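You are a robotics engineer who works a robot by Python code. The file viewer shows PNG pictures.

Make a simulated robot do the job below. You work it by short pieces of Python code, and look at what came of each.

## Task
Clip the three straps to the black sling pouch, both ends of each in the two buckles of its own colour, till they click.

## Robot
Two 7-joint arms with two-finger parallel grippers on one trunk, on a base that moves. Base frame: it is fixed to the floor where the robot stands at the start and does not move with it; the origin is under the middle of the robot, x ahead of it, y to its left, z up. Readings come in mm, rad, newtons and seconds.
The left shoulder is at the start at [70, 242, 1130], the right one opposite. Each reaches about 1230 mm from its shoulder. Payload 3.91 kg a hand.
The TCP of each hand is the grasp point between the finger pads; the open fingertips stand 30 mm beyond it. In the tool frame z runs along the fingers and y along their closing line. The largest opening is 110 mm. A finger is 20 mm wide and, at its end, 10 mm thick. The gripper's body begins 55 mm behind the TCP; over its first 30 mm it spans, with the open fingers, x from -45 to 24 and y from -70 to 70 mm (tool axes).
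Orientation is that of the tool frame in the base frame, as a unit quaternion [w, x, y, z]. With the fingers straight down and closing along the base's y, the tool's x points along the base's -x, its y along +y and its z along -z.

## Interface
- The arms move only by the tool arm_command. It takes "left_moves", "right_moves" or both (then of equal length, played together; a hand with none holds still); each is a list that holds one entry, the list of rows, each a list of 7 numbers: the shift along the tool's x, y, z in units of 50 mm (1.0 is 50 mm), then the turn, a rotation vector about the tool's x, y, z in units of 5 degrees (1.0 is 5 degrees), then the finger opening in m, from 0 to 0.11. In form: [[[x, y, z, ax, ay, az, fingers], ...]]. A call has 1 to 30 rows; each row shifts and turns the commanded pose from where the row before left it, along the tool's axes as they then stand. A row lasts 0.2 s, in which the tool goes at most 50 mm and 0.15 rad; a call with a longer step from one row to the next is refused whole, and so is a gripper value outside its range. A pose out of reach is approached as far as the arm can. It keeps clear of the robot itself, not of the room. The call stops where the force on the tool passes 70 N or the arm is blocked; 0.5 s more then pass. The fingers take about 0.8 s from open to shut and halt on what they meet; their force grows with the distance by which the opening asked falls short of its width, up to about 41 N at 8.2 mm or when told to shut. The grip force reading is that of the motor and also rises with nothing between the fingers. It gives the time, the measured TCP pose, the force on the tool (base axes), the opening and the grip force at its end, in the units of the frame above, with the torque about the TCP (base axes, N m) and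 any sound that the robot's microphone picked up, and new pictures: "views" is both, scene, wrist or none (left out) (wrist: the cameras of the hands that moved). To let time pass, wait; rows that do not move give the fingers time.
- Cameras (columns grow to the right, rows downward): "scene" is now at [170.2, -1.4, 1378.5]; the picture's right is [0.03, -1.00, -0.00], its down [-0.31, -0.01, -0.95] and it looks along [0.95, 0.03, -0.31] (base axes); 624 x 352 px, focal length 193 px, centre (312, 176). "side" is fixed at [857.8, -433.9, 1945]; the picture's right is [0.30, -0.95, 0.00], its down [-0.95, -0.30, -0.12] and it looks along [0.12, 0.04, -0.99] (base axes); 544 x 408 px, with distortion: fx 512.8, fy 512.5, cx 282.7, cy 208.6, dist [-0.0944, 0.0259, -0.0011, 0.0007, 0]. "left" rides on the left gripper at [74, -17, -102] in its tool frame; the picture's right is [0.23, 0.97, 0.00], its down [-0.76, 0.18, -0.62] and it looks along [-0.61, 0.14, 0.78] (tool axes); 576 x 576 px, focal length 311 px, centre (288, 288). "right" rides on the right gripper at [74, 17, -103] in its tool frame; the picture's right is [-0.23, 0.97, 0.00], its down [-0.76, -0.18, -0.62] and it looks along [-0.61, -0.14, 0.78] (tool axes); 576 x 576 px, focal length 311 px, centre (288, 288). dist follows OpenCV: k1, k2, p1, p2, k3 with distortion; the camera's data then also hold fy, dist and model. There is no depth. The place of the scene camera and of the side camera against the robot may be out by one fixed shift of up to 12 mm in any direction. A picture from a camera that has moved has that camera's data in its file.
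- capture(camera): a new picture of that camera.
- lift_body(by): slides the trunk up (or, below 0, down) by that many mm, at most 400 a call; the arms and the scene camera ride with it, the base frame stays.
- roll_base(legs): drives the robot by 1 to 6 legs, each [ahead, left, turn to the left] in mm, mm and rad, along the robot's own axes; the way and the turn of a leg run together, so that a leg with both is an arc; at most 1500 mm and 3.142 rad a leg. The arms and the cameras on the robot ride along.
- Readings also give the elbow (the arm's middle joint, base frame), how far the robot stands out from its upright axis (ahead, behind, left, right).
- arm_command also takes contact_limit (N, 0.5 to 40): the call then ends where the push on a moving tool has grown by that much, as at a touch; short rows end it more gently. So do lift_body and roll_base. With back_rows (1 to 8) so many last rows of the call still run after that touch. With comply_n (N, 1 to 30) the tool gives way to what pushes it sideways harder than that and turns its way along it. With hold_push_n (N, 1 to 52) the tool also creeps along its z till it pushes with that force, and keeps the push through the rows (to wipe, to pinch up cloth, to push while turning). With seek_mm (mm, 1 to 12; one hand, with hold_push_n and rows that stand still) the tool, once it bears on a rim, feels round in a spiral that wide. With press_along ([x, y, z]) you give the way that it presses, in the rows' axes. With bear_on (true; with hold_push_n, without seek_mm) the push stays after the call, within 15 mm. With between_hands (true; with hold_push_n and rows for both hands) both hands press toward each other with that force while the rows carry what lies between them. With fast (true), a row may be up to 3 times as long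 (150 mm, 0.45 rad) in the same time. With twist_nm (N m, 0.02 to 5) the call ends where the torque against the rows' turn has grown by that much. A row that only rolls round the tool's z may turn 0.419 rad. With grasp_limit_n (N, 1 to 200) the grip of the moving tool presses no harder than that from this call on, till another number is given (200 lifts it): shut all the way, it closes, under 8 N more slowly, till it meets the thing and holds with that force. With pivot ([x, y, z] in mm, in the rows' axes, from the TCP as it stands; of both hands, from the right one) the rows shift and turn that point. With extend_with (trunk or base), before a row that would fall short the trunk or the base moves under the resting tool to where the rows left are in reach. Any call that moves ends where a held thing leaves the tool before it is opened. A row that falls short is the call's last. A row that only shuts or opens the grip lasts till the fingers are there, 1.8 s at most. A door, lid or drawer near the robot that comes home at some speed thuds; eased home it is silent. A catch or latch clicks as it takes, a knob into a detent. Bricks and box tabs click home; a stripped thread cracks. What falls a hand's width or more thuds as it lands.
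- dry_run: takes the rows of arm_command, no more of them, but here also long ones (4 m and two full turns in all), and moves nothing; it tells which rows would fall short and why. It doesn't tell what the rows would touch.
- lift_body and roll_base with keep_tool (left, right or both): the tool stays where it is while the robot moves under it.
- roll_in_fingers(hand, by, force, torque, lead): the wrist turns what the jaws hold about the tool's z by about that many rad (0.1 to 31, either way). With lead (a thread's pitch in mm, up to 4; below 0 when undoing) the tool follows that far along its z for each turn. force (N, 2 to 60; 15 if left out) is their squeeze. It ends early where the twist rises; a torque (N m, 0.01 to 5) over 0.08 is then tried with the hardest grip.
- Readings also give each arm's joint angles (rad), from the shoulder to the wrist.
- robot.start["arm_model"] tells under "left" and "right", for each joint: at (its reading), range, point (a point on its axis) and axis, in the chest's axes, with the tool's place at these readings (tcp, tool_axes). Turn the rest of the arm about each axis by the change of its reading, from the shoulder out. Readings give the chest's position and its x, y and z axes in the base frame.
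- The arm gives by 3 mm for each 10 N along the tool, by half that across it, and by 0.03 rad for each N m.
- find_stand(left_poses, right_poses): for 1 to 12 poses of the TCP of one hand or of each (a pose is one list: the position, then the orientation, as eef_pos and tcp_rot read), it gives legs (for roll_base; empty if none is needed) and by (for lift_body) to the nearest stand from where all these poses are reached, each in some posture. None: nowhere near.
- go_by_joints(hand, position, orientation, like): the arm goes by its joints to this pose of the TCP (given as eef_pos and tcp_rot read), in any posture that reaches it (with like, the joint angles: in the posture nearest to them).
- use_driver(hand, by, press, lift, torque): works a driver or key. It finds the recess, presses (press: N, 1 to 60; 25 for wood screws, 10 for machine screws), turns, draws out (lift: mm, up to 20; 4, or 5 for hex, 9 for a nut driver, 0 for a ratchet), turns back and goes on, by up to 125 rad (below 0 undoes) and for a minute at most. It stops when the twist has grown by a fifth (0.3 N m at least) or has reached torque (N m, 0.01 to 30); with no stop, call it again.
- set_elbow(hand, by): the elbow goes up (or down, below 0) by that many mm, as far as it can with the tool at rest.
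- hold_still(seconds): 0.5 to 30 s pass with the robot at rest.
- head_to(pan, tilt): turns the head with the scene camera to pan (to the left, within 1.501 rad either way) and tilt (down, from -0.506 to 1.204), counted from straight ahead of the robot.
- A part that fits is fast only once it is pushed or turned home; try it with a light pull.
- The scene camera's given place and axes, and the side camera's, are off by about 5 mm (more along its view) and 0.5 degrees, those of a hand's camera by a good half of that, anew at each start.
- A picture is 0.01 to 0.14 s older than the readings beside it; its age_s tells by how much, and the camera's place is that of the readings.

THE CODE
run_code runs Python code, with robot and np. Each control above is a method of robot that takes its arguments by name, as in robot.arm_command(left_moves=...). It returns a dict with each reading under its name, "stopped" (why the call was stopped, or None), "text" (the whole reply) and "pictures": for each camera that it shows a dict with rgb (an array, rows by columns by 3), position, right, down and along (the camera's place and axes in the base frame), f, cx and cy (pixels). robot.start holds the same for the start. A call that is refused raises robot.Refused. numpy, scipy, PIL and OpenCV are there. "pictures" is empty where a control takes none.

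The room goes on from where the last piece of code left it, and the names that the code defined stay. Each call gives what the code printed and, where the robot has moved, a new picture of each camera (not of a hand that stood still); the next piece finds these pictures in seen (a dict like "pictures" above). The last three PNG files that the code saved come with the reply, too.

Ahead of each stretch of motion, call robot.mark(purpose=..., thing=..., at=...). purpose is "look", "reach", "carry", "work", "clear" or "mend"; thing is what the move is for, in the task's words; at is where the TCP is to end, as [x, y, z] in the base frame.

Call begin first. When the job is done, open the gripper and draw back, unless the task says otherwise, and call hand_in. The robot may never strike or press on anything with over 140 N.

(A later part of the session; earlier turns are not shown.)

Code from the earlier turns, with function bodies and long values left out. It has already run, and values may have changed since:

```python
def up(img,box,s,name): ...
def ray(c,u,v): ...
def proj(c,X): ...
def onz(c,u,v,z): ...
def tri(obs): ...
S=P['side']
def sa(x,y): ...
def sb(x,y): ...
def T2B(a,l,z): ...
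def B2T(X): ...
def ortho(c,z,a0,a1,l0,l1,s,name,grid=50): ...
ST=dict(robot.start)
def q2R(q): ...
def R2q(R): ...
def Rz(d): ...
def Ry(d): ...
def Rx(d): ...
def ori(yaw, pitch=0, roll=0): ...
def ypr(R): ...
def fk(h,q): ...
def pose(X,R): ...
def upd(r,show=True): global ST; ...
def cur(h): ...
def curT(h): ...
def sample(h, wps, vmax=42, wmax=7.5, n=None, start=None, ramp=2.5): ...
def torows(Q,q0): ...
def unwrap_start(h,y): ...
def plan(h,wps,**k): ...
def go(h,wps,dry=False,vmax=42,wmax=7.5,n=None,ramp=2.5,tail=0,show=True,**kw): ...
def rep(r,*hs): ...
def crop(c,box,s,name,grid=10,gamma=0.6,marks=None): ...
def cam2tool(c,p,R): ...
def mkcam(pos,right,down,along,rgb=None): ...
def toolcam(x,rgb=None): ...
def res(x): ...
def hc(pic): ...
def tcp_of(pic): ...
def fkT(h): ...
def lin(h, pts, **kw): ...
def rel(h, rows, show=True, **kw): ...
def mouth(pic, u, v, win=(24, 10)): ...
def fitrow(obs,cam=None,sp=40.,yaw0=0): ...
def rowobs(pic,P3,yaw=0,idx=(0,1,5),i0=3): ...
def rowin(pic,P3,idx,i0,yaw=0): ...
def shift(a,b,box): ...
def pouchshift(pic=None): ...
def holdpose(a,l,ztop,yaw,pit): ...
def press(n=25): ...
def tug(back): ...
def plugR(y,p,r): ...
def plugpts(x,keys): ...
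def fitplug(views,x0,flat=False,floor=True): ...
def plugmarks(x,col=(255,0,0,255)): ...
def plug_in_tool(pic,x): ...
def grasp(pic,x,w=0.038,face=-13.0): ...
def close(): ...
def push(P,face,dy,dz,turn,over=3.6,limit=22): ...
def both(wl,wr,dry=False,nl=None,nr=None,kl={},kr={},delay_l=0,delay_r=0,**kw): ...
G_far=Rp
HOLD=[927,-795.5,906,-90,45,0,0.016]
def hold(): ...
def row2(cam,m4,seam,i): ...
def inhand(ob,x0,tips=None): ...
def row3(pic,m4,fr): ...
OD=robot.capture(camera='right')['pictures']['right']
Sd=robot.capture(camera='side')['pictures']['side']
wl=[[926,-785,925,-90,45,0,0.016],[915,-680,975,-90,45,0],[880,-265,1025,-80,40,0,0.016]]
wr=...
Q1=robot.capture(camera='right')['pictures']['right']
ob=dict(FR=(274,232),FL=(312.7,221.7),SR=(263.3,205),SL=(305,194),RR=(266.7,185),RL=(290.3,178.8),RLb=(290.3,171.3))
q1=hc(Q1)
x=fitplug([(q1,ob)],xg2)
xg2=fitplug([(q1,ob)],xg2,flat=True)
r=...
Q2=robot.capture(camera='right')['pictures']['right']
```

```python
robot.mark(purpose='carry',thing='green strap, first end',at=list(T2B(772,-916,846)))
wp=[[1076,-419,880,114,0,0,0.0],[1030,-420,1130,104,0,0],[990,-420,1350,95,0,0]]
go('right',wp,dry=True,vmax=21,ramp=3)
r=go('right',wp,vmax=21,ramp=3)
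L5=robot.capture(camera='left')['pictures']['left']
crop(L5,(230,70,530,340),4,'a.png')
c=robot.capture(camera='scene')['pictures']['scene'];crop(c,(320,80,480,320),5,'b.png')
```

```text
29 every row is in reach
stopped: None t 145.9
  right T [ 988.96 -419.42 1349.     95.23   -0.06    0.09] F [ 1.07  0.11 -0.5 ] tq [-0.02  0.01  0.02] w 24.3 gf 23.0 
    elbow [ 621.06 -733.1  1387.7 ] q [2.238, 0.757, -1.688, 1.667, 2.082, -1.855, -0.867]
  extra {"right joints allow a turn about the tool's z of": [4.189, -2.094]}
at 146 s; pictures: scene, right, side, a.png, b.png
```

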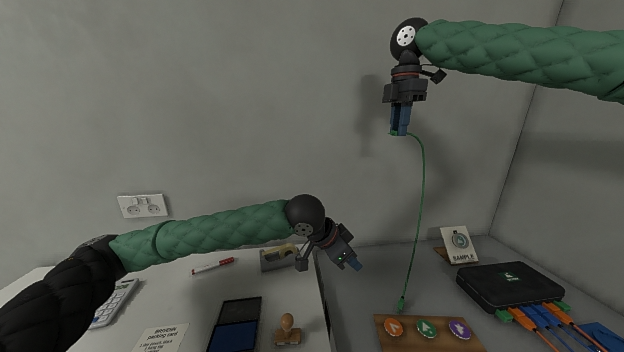

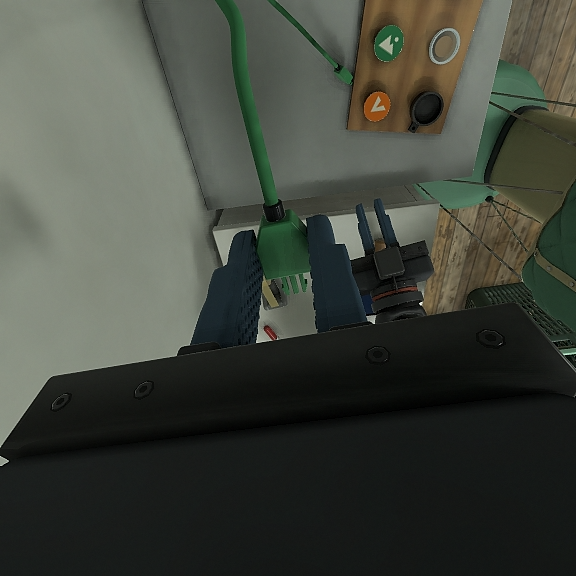

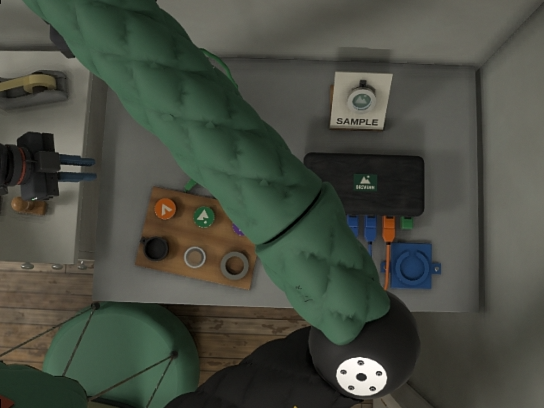

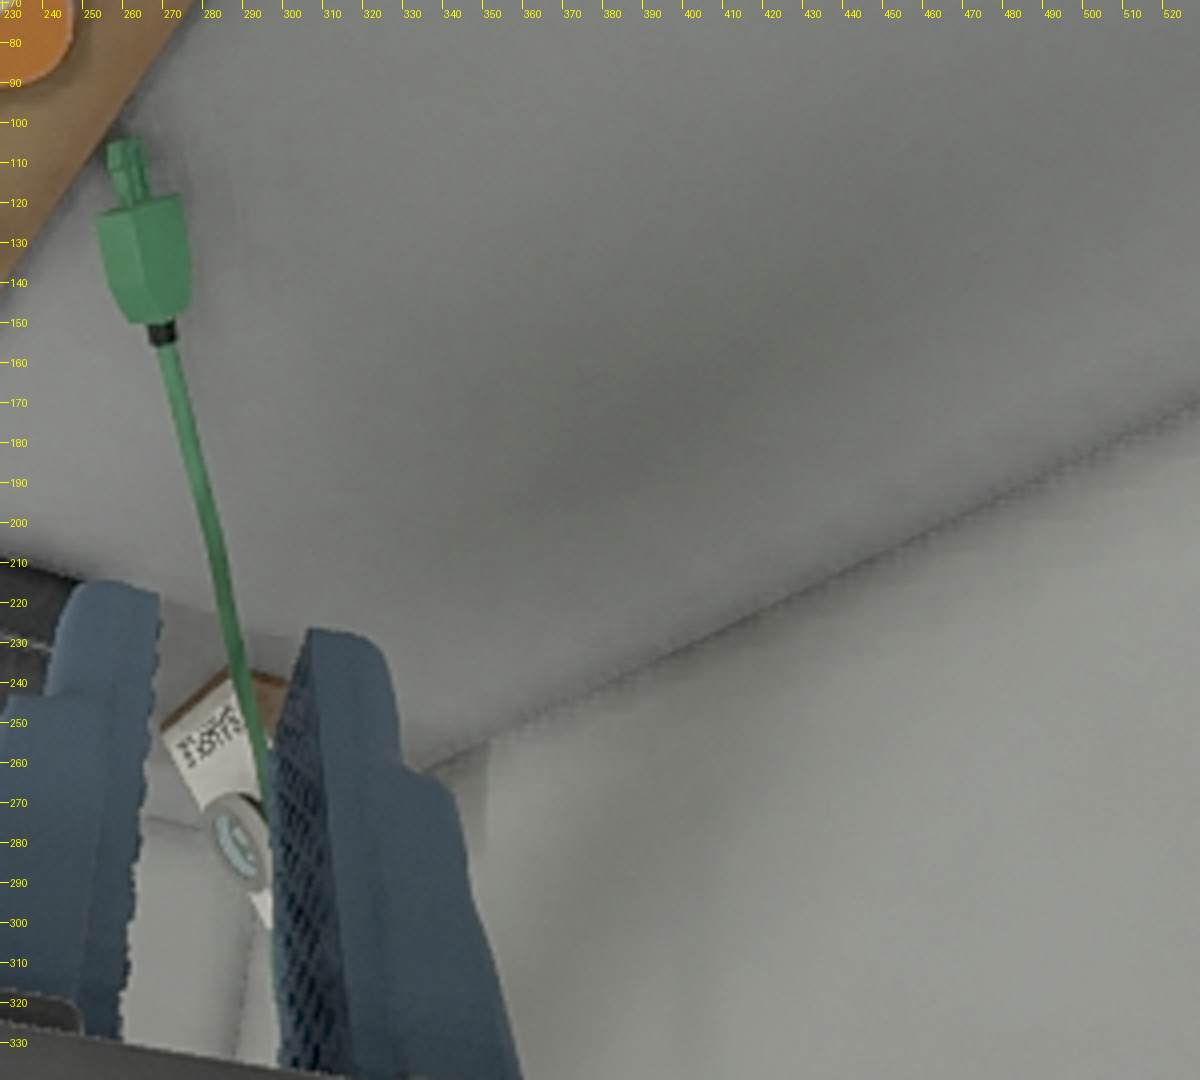

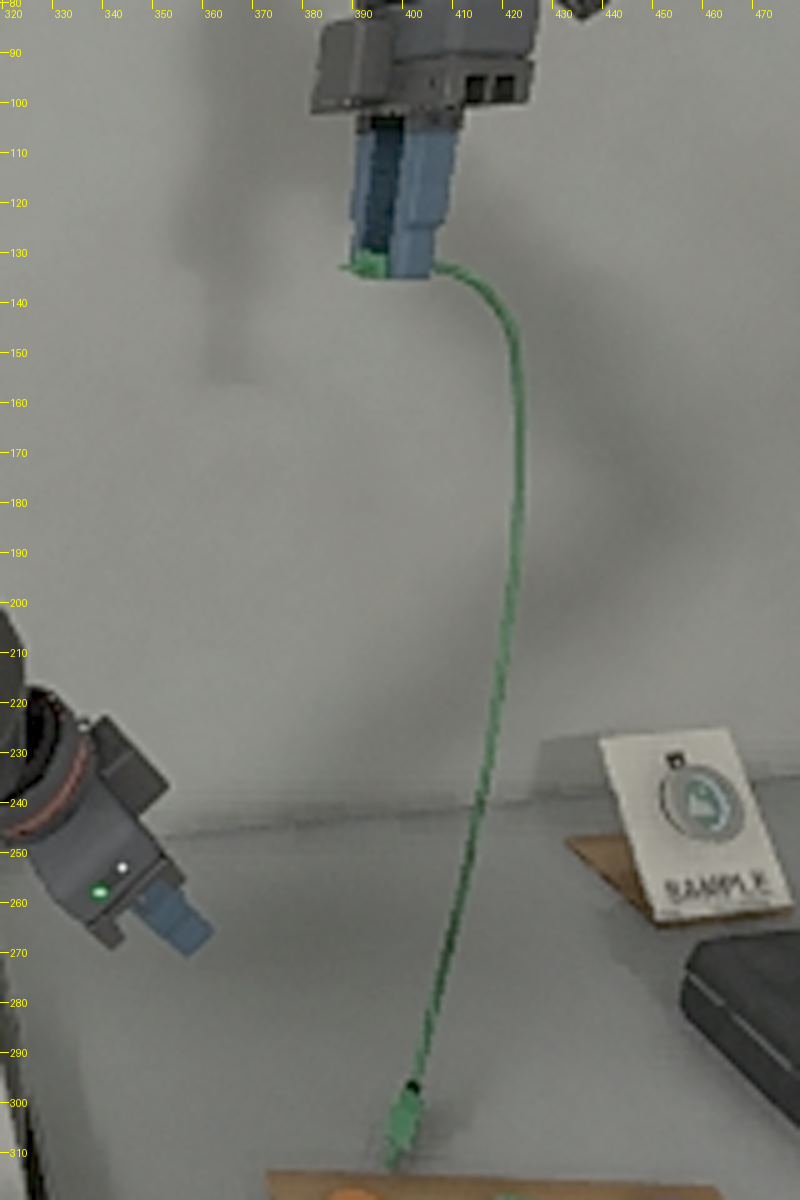

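```python
wp=[[980,-415,1425,92,0,0,0.0],[890,-565,1445,46,0,0],[822,-765,1430,0,0,0]]
go('right',wp,dry=True,vmax=21,wmax=5,ramp=4)
r=go('right',wp,vmax=21,wmax=5,ramp=4)
L6=robot.capture(camera='left')['pictures']['left']
crop(L6,(60,100,300,340),4,'a.png')
```

```text
27 every row is in reach
stopped: None t 151.8
  right T [ 820.7  -765.06 1430.3    -0.06    0.21   -0.14] F [-0.73 -0.73 -0.3 ] tq [-0.   -0.04  0.01] w 24.3 gf 22.4 
    elbow [ 371.81 -816.59 1387.9 ] q [2.869, 1.086, -2.33, 1.552, 2.073, -2.019, 0.199]
  extra {"right joints allow a turn about the tool's z of": [2.793, -3.142]}
at 153 s; pictures: scene, right, side, a.png
```

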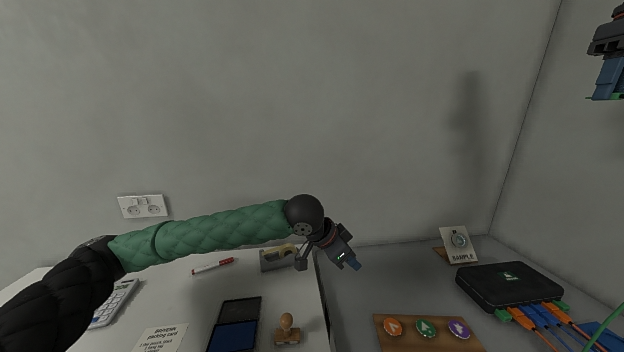

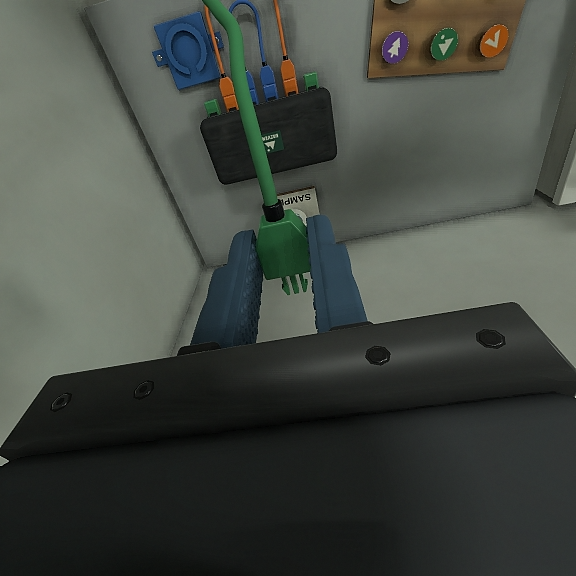

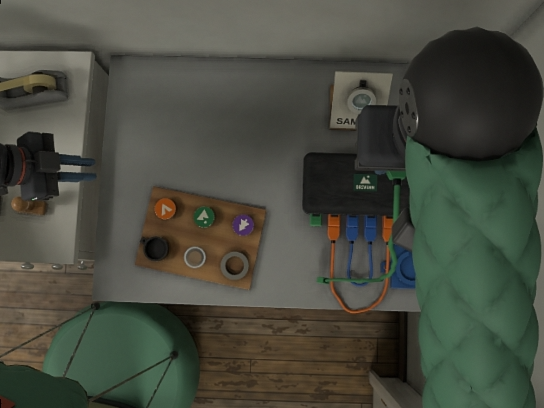

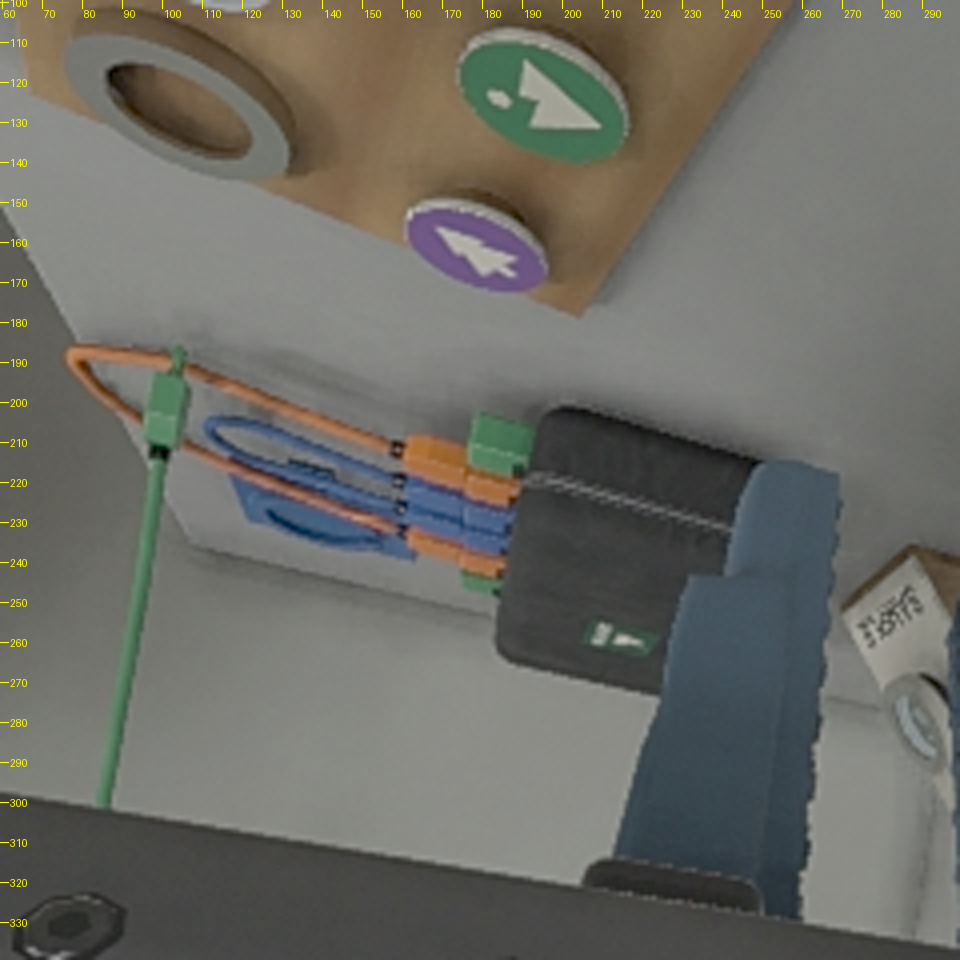

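```python
L7=robot.capture(camera='left')['pictures']['left'];Sd=robot.capture(camera='side')['pictures']['side']
crop(L7,(70,165,150,245),10,'a.png',grid=5);crop(Sd,(300,255,380,305),12,'b.png',grid=5)
X,e=tri([(L7,104,186),(Sd,317.5,280)]);print('tip',B2T(X),e)
X,e=tri([(L7,99,212),(Sd,328,280.5)]);print('ferrule',B2T(X),e)
```

```text
tip [ 683.97 -726.46  811.71] [5.6, 5.6]
ferrule [ 683.46 -745.74  852.9 ] [6.3, 6.3]
at 155 s; pictures: a.png, b.png
```

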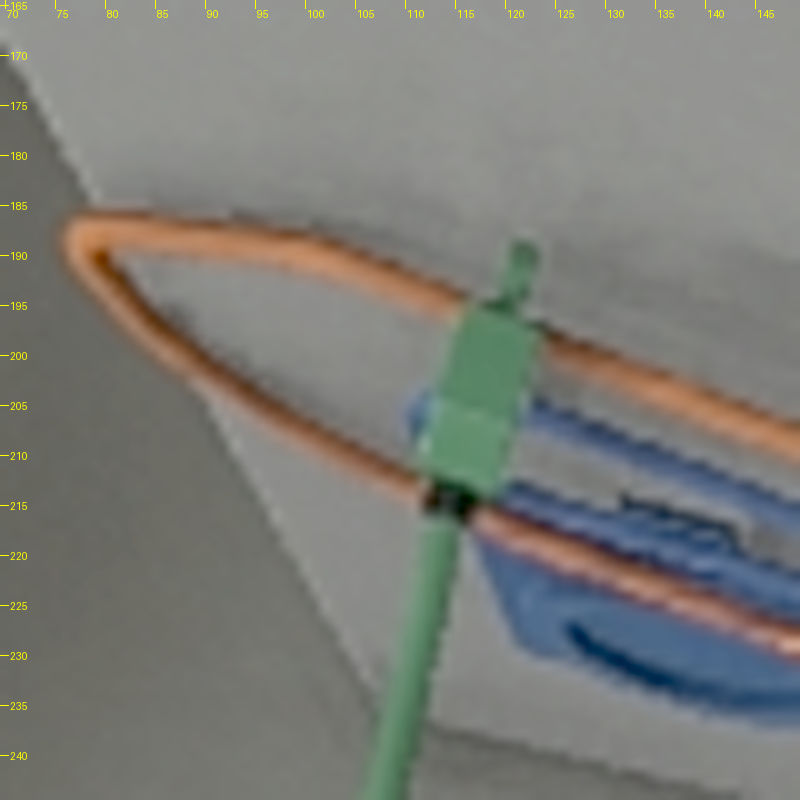

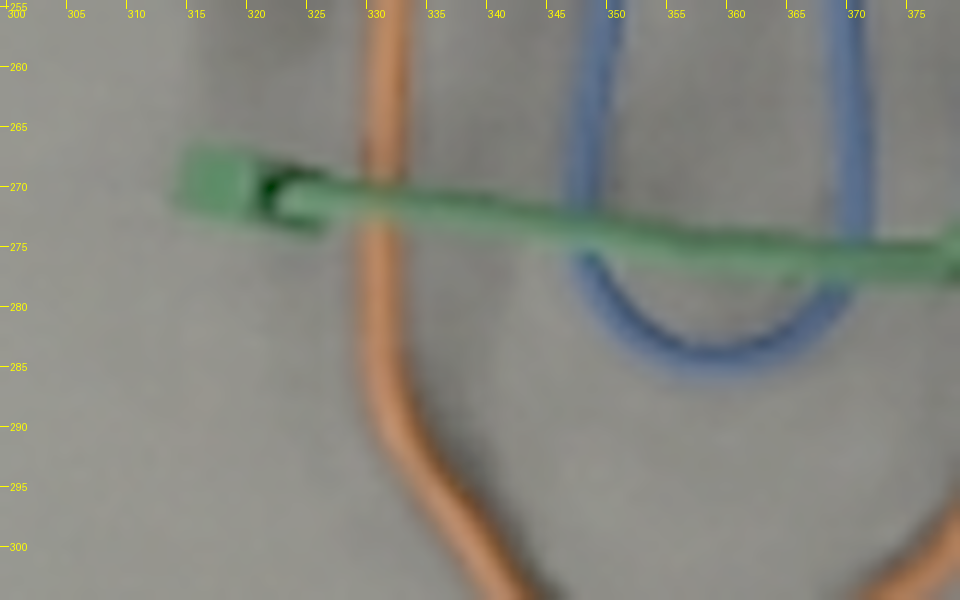

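```python
import time
def greenmask(im):
    im=im.astype(int);return (im[...,1]>im[...,0]+18)&(im[...,1]>im[...,2]+8)
out=[]
for k in range(7):
    a=robot.capture(camera='left')['pictures']['left'];b=robot.capture(camera='side')['pictures']['side']
    m=greenmask(a['rgb'][165:235,70:160]);ys,xs=np.nonzero(m);i=ys<=ys.min()+1;ua=(70+xs[i].mean(),165+ys.min())
    m=greenmask(b['rgb'][245:300,295:345]);ys,xs=np.nonzero(m);i=xs<=xs.min()+3;ub=(295+xs.min()+1.5,245+ys[i].mean())
    X,e=tri([(a,*ua),(b,*ub)]);out.append(B2T(X));print(np.round(ua),np.round(ub),B2T(X),e)
print(np.mean(out,0))
```

```text
[122. 190.] [316. 270.] [ 708.63 -724.68  810.62] [2.9, 2.9]
[121. 190.] [316. 270.] [ 708.43 -724.61  810.83] [3.1, 3.1]
[122. 190.] [316. 270.] [ 708.63 -724.68  810.62] [2.9, 2.9]
[122. 190.] [316. 270.] [ 708.63 -724.68  810.62] [2.9, 2.9]
[122. 190.] [316. 270.] [ 708.63 -724.68  810.62] [2.9, 2.9]
[122. 190.] [316. 270.] [ 708.63 -724.68  810.62] [2.9, 2.9]
[121. 190.] [316. 270.] [ 708.43 -724.61  810.83] [3.1, 3.1]
[ 708.57 -724.66  810.68]
at 155 s; pictures: none, as the robot has not moved
```

```python
def others(pic):
    for n,b in [('orange disc',(152,197,177,221)),('green disc',(192,204,217,229)),('purple',(231,213,256,237)),('black',(140,235,171,262)),('white ring',(182,245,208,269)),('grey ring',(219,250,250,281)),('card',(336,110,380,128)),('pouch logo',(352,172,380,194))]:
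        try:
            d,cc=shift(S['rgb'],pic['rgb'],b);print(n,np.round([-d[1]*2.2,-d[0]*2.2],1),round(cc,2),end='; ')
        except Exception as e: print(n,'fail',end='; ')
    print()
others(b)
wp=[[884,-728,1432,0,0,0,0.0],[880,-728,1408,0,0,0],[800,-738,1355,0,0,0],[745,-785,1210,0,0,0]]
go('right',wp,dry=True,vmax=16,ramp=3)
r=go('right',wp,vmax=16,ramp=3)
L8=robot.capture(camera='left')['pictures']['left']
crop(L8,(20,120,260,320),5,'a.png')
```

```text
orange disc [0.3 0.4] 0.97; green disc [-0.2  0.1] 0.98; purple [ 0.1 -0. ] 1.0; black [-0.7 -0.1] 0.98; white ring [ 0.1 -0.1] 0.99; grey ring [-0.1  0. ] 0.99; card fail; pouch logo [2.  0.6] 0.98; 
26 every row is in reach
stopped: None t 161.0
  right T [ 744.11 -784.13 1208.5     0.07   -0.13   -0.1 ] F [ 0.7  -0.09 -0.2 ] tq [-0.02 -0.05  0.01] w 24.3 gf 22.8 
    elbow [ 302.72 -878.2  1175.7 ] q [2.82, 1.52, -2.3, 1.951, 1.82, -2.028, 0.304]
  extra {"right joints allow a turn about the tool's z of": [2.618, -3.316]}
at 161 s; pictures: scene, right, side, a.png
```

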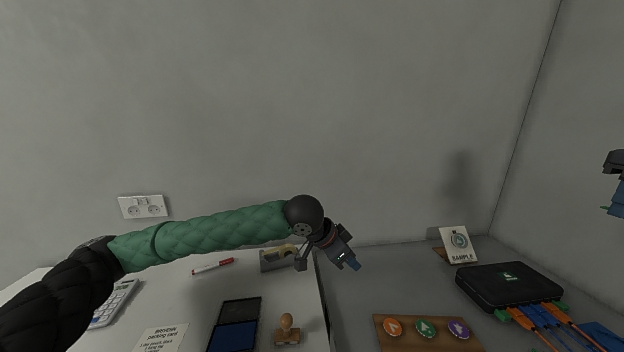

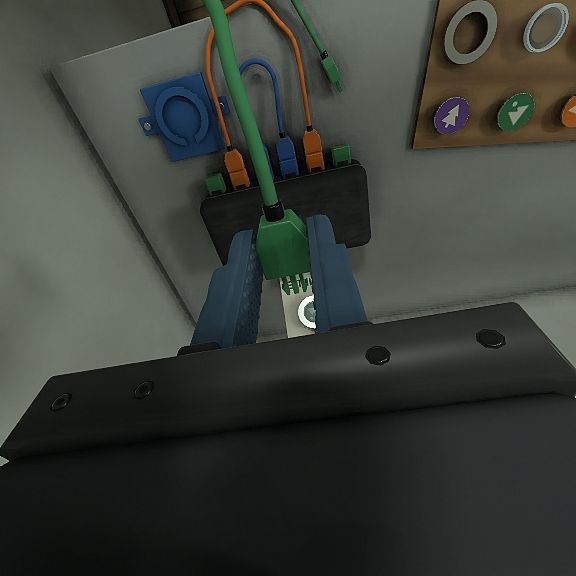

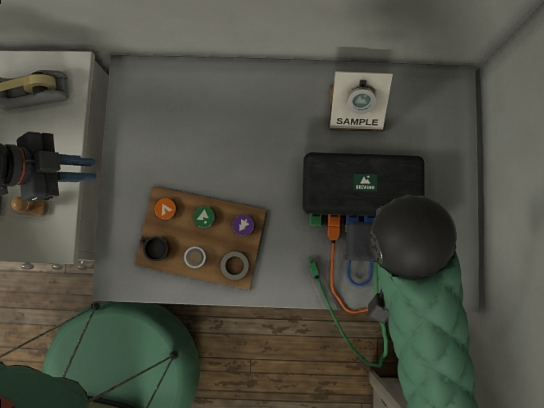

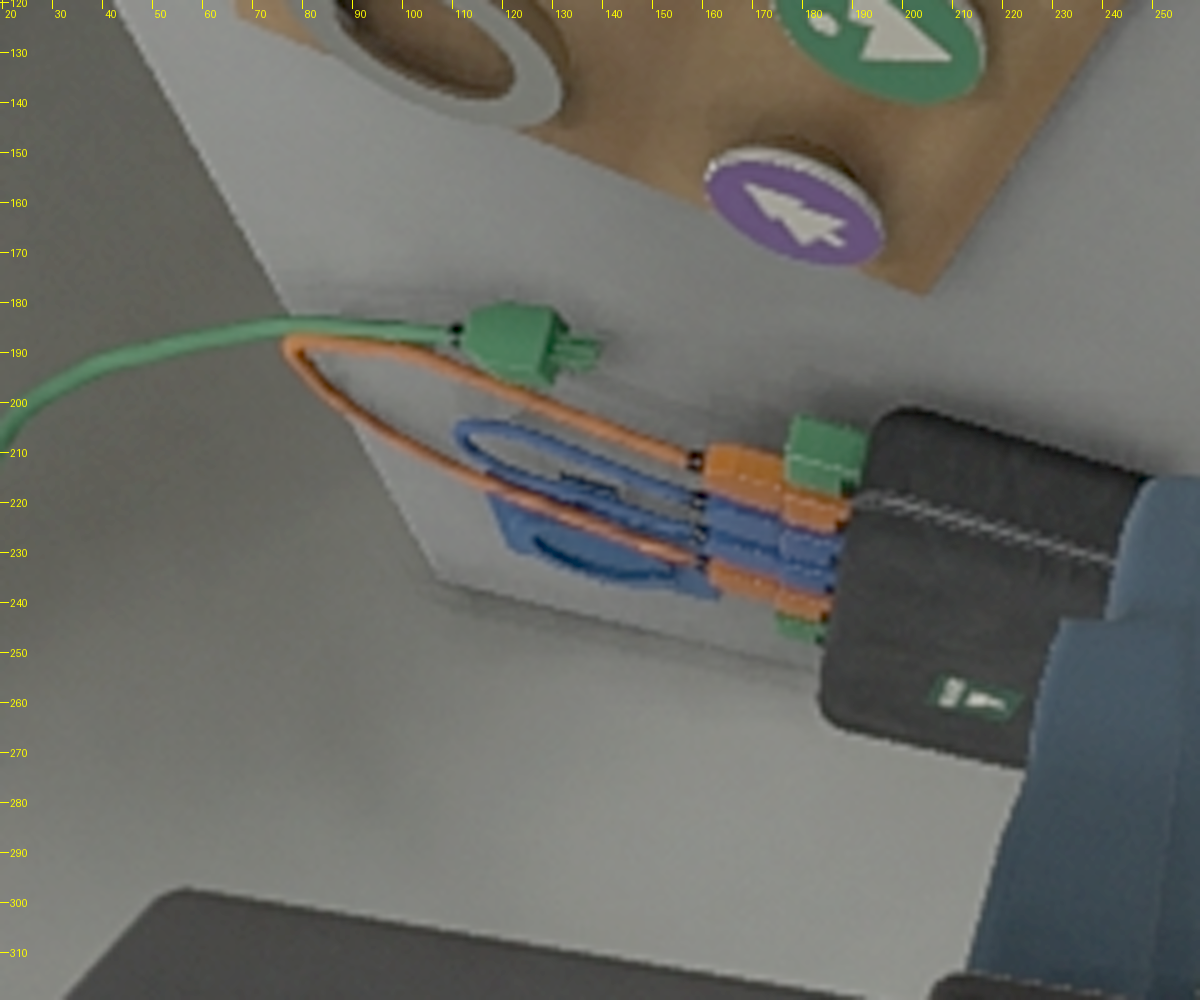

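```python
wp=[[835,-812,1175,0,0,0,0.0],[845,-868,1060,0,0,0]]
r=go('right',wp,vmax=16,ramp=3)
L8=robot.capture(camera='left')['pictures']['left']
crop(L8,(0,120,240,320),5,'a.png')
```

```text
stopped: None t 165.6
  right T [ 846.   -867.   1060.     -0.06    0.11   -0.02] F [ 0.14 -0.25  0.7 ] tq [-0.02 -0.03 -0.02] w 24.3 gf 22.4 
    elbow [ 341.04 -880.53 1182.5 ] q [2.377, 1.452, -2.21, 1.744, 1.679, -1.707, 0.108]
  extra {"right joints allow a turn about the tool's z of": [2.793, -2.967]}
at 166 s; pictures: scene, right, side, a.png
```

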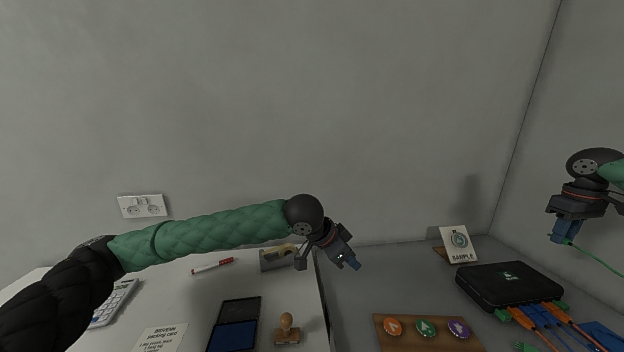

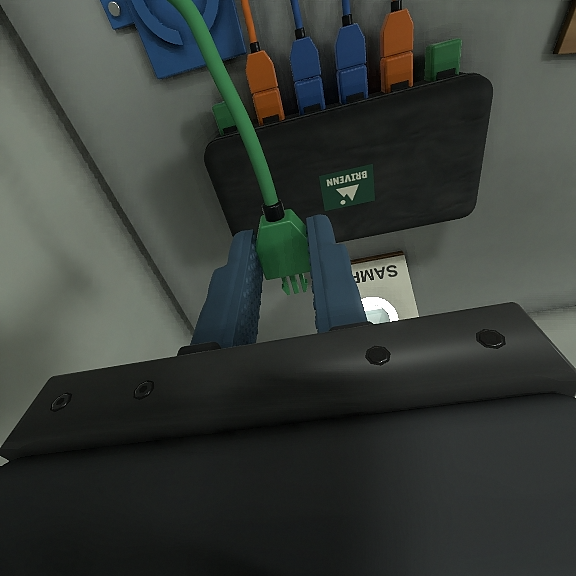

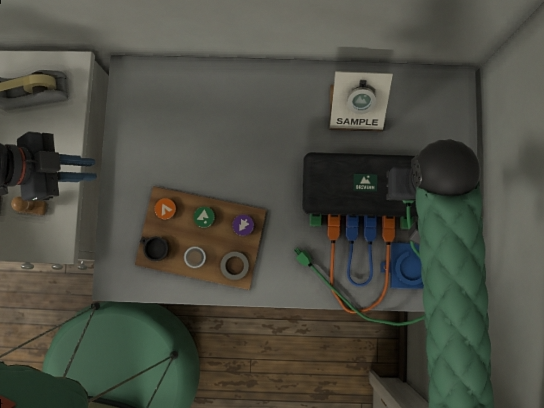

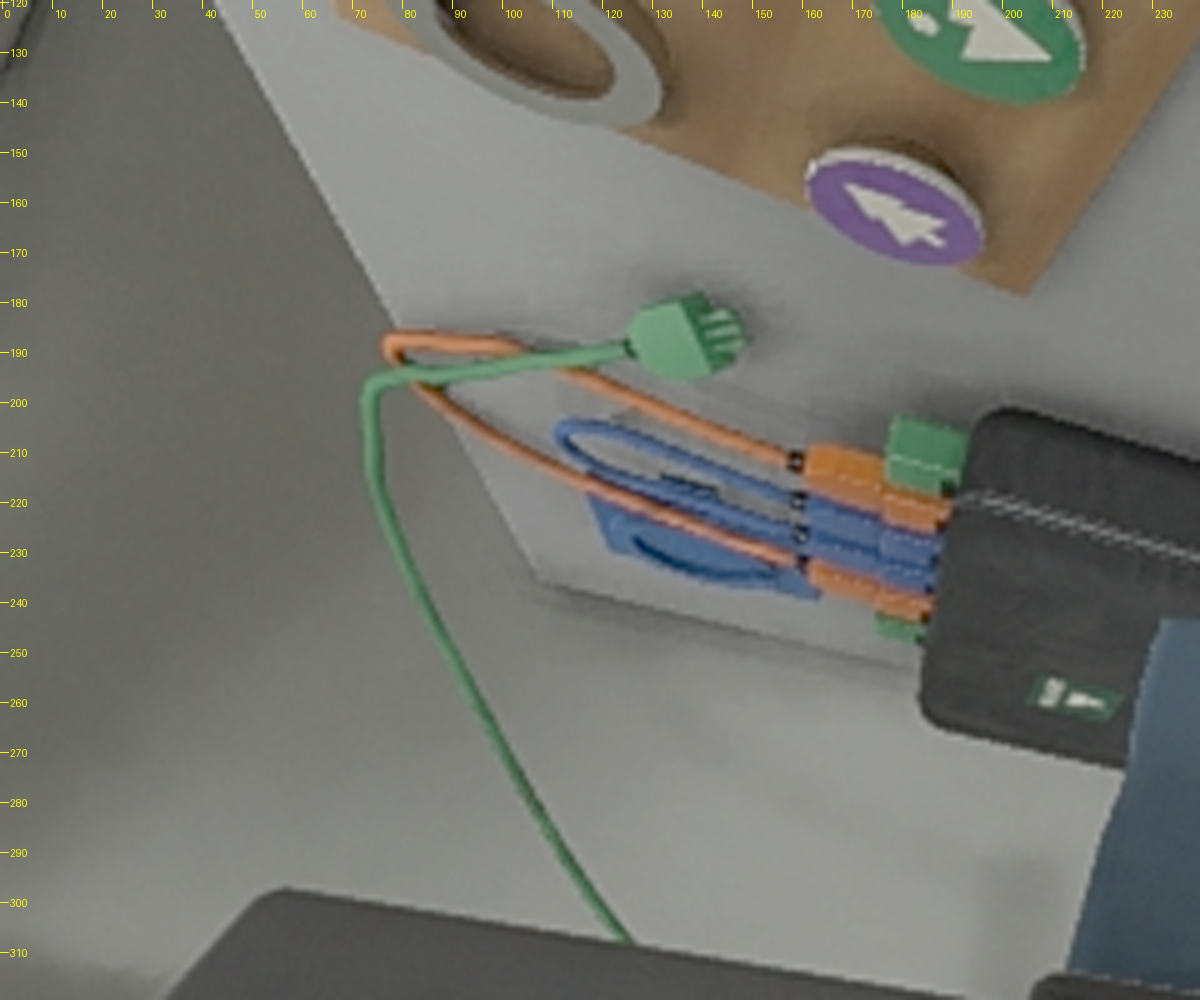

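```python
wl=[[915,-540,985,-87,44,0,0.016],[927,-755,935,-90,45,0,0.016],HOLD]
wr=[[808,-903,955,0,0,0,0.0],[773,-915,875,0,0,0],[770,-915.5,846,0,0,0]]
both(wl,wr,dry=True,kl=dict(vmax=34),kr=dict(vmax=16,ramp=3))
r=both(wl,wr,kl=dict(vmax=34),kr=dict(vmax=16,ramp=3))
robot.mark(purpose='work',thing='sling pouch, hold it down',at=list(T2B(HOLD[0],HOLD[1],897)))
t=curT('left')
r=lin('left',[[HOLD[0],HOLD[1],z,-90,45,0,0.016] for z in np.arange(t[2]-3,885,-2.5)],contact_limit=3)
if r['stopped']: r=press(31)
Q3=robot.capture(camera='right')['pictures']['right']
crop(Q3,(240,200,340,335),8,'a.png',grid=5)
crop(Q3,(340,215,576,325),6,'b.png',grid=10)
```

```text
rows 19 18
every row is in reach
rows 19 18
stopped: None t 169.9
  left T [ 925.99 -794.76  903.    -90.07   44.82    0.02] F [-1.09  0.2   0.1 ] tq [-0.03  0.01 -0.01] w 16.6 gf 0.0 
    elbow [ 861.2  -155.88 1007.5 ] q [1.299, -0.351, -1.391, 1.061, 1.243, -0.885, -0.052]
  right T [ 770.49 -917.14  847.2    -0.06    0.11   -0.02] F [-0.84  0.34 -0.1 ] tq [-0.02  0.01  0.04] w 24.3 gf 22.5 
    elbow [ 265.52 -875.99 1109.1 ] q [2.1, 1.637, -2.232, 1.791, 1.499, -1.44, 0.01]
  extra {"left joints allow a turn about the tool's z of": [2.967, -3.142], "right joints allow a turn about the tool's z of": [2.967, -2.967]}
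stopped: stopped in row 4 (left hand): the force on the tool changed by as much as was asked; the commanded pose now lies on the row's line, as far along as the tool got t 171.2
  left T [ 927.24 -793.65  898.2   -89.88   45.35   -0.13] F [ 0.5  -0.45  0.5 ] tq [0.   0.01 0.03] w 16.7 gf 0.5 
    elbow [ 863.47 -152.99 1006.3 ] q [1.29, -0.351, -1.389, 1.054, 1.241, -0.874, -0.063]
  extra {"left joints allow a turn about the tool's z of": [2.793, -3.142], 'stopped in row 4 (left hand)': "the force on the tool changed by as much as was asked; the commanded pose now lies on the row's line, as far along as the tool got"}
stopped: None t 172.2
  left T [ 927.06 -793.92  897.3   -90.18   46.51    0.1 ] F [-0.14  0.25 30.  ] tq [-0.49  0.06 -0.01] w 16.6 gf 0.0 
    elbow [ 859.76 -152.14  996.4 ] q [1.276, -0.349, -1.386, 1.054, 1.234, -0.857, -0.072]
  extra {"left joints allow a turn about the tool's z of": [2.793, -3.142]}
793, -3.142]
trunk travel left (down, up): [-579.0, 361.0]
robot x, y, heading: [331.0, 3.5, 0.116]
stands out: [765.0, 270.0, 323.0, 861.0]
chest position: [336.6, -4.4, 1133.4]
chest axes: [[0.9934, 0.1144, -0.0052], [-0.1143, 0.9934, 0.0057], [0.0058, -0.0051, 1.0]]
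head pan, tilt: [0.026, 0.307]
at 172 s; pictures: scene, right, left, side, a.png, b.png
```

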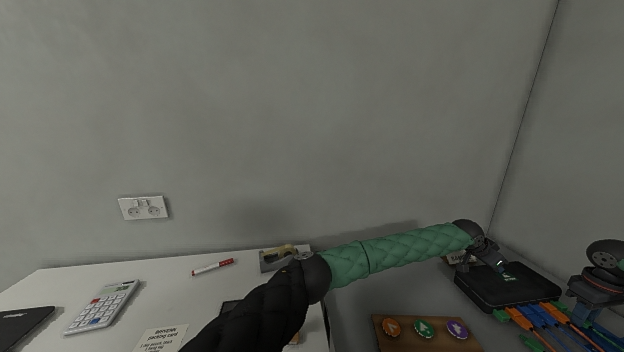

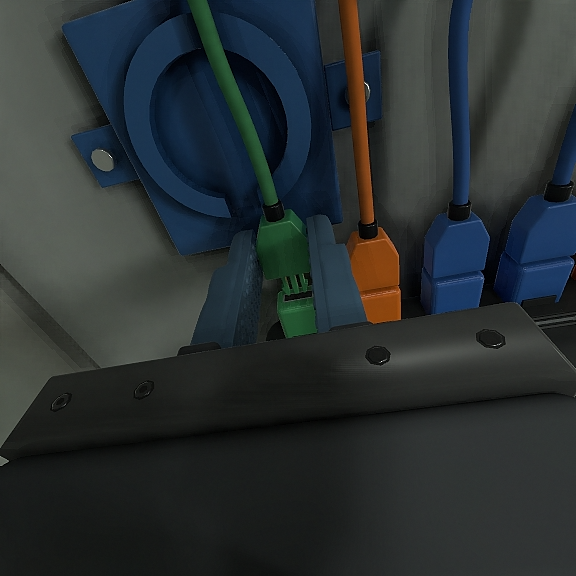

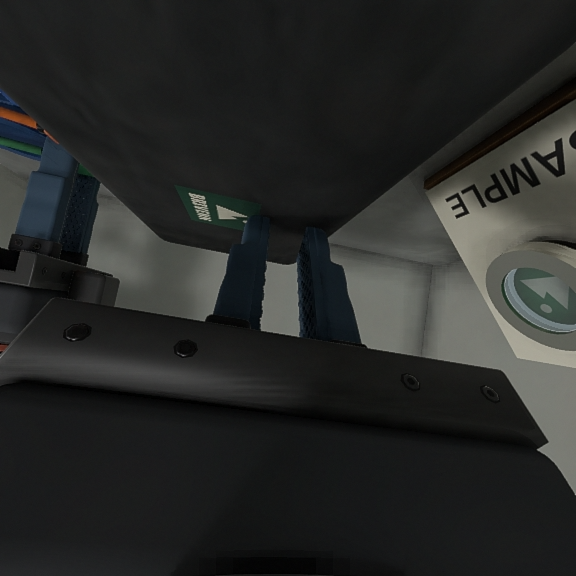

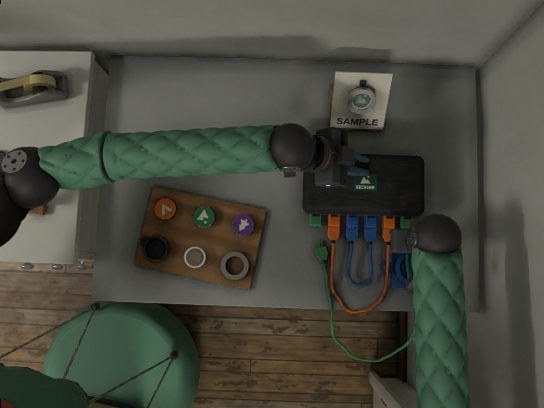

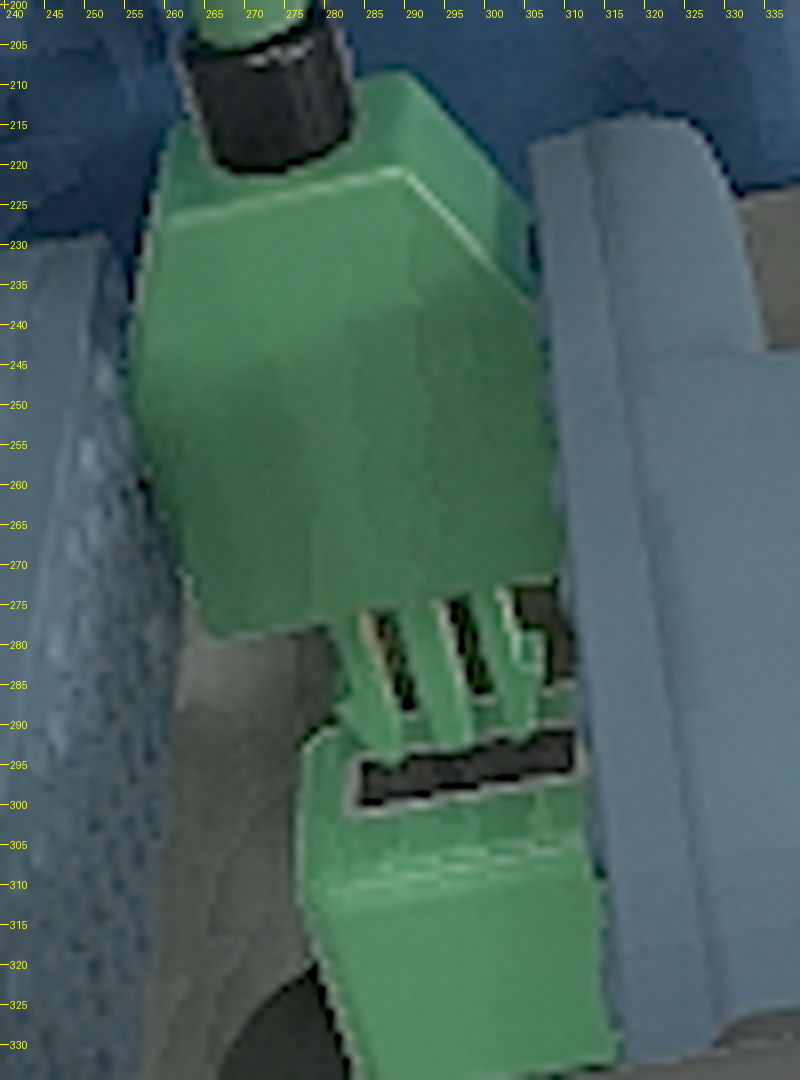

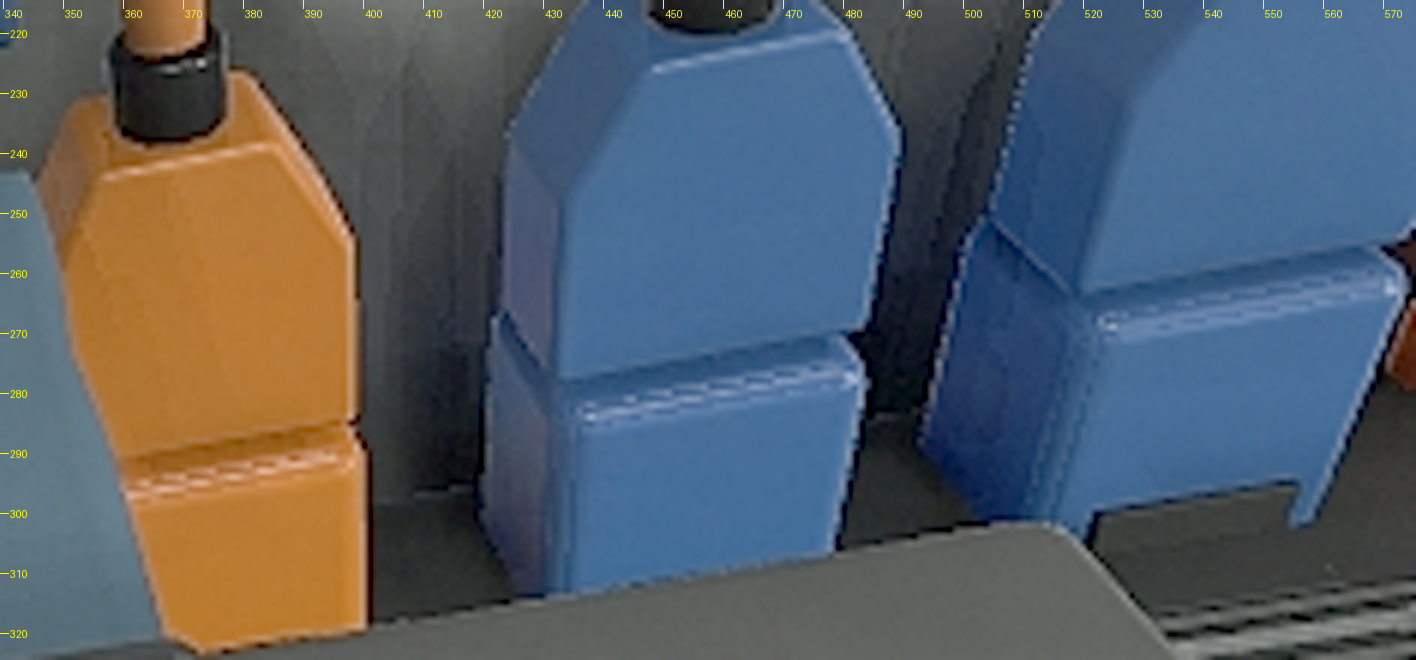

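```python
a,u=row3(Q3,(297.7,295.4),(519.7,263.3));print(a)
p,R=tcp_of(Q3);print(B2T(p),ypr(R),'mouth by z',R.T@(onz(hc(Q3),297.7,295.4,820.5)-p),B2T(p+R@a[:3]))
xh=inhand(dict(RR=(260,227.5),RL=(289.5,221),SR=(255.5,249),FR=(265.3,279.5),RLb=(290,208.7),RRb=(261,215)),[-13,0,24,0,0,0])
print(B2T(ST['right_force']))
```

```text
[-32.5    0.04  26.14   0.1 ]
[ 769.85 -915.1   847.37] [ 0.17  0.13 -0.  ] mouth by z [-33.16  -0.08  26.95] [ 802.41 -914.97  821.31]
in hand [-12.8   -0.11  25.14   0.19  -0.18  -0.24] sd [0.49 0.23 0.89 0.4  0.9  0.67] rms 0.3587347589185607 tip [-27.8   -0.06  23.69] [[295.78 291.76]]
[-0.51  0.04 -0.1 ]
at 172 s; pictures: none, as the robot has not moved
```

```python
robot.mark(purpose='work',thing='green strap, first end into the right green buckle',at=list(T2B(790,-915.3,845)))
D=32.5-13.0+3.8
rows=[[-1.5,0,1.6,0,0,0.1,0.0],[-1.5,0.1,0.7,0,0,0,0.0]]
n=13;rows+=[[-(D-3)/n,0,0,0,0,0,0.0]]*n
r=rel('right',rows,contact_limit=20);print('left F',B2T(r['left_force']))
Q4=robot.capture(camera='right')['pictures']['right'];crop(Q4,(240,200,340,335),6,'a.png',grid=5)
if r.get('heard')=='snap':
    F=-B2T(r['right_force'])[0]
    r=tug((F+8)*0.32)
    Q5=robot.capture(camera='right')['pictures']['right'];crop(Q5,(240,200,340,335),6,'b.png',grid=5)
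Sd=robot.capture(camera='side')['pictures']['side'];others(Sd)
crop(Sd,(285,205,395,315),10,'c.png')
```

```text
stopped: None t 175.5
  right T [ 791.23 -915.84  846.2     0.07   -0.23    0.03] F [-11.39   0.52   2.5 ] tq [ 0.06  0.18 -0.02] w 24.3 gf 22.7 
    elbow [ 294.32 -877.39 1128.1 ] q [2.072, 1.576, -2.239, 1.744, 1.534, -1.407, 0.01]
  extra {"right joints allow a turn about the tool's z of": [2.967, -2.967], 'heard': 'snap'}
left F [ 0.13 -0.66 29.7 ]
stopped: None t 176.8
  right T [ 789.64 -917.05  845.7    -0.06    0.57   -0.08] F [ 8.81 -2.29 -0.4 ] tq [-0.05 -0.19 -0.06] w 24.3 gf 22.9 
    elbow [ 291.41 -875.94 1121.  ] q [2.072, 1.59, -2.232, 1.756, 1.522, -1.4, 0.014]
  extra {"right joints allow a turn about the tool's z of": [2.967, -2.967]}
orange disc [ 0.7 -0.2] 0.93; green disc [-0.  -0.1] 0.96; purple [-0.1  0. ] 0.98; black [-0.8  2. ] 0.9; white ring [ 0.2 -0.3] 0.92; grey ring [ 0.5 -0.1] 0.96; card [ 0.6 -0.2] 0.76; pouch logo [2.4 0.2] 0.95;
at 177 s; pictures: scene, right, side, a.png, b.png, c.png
```

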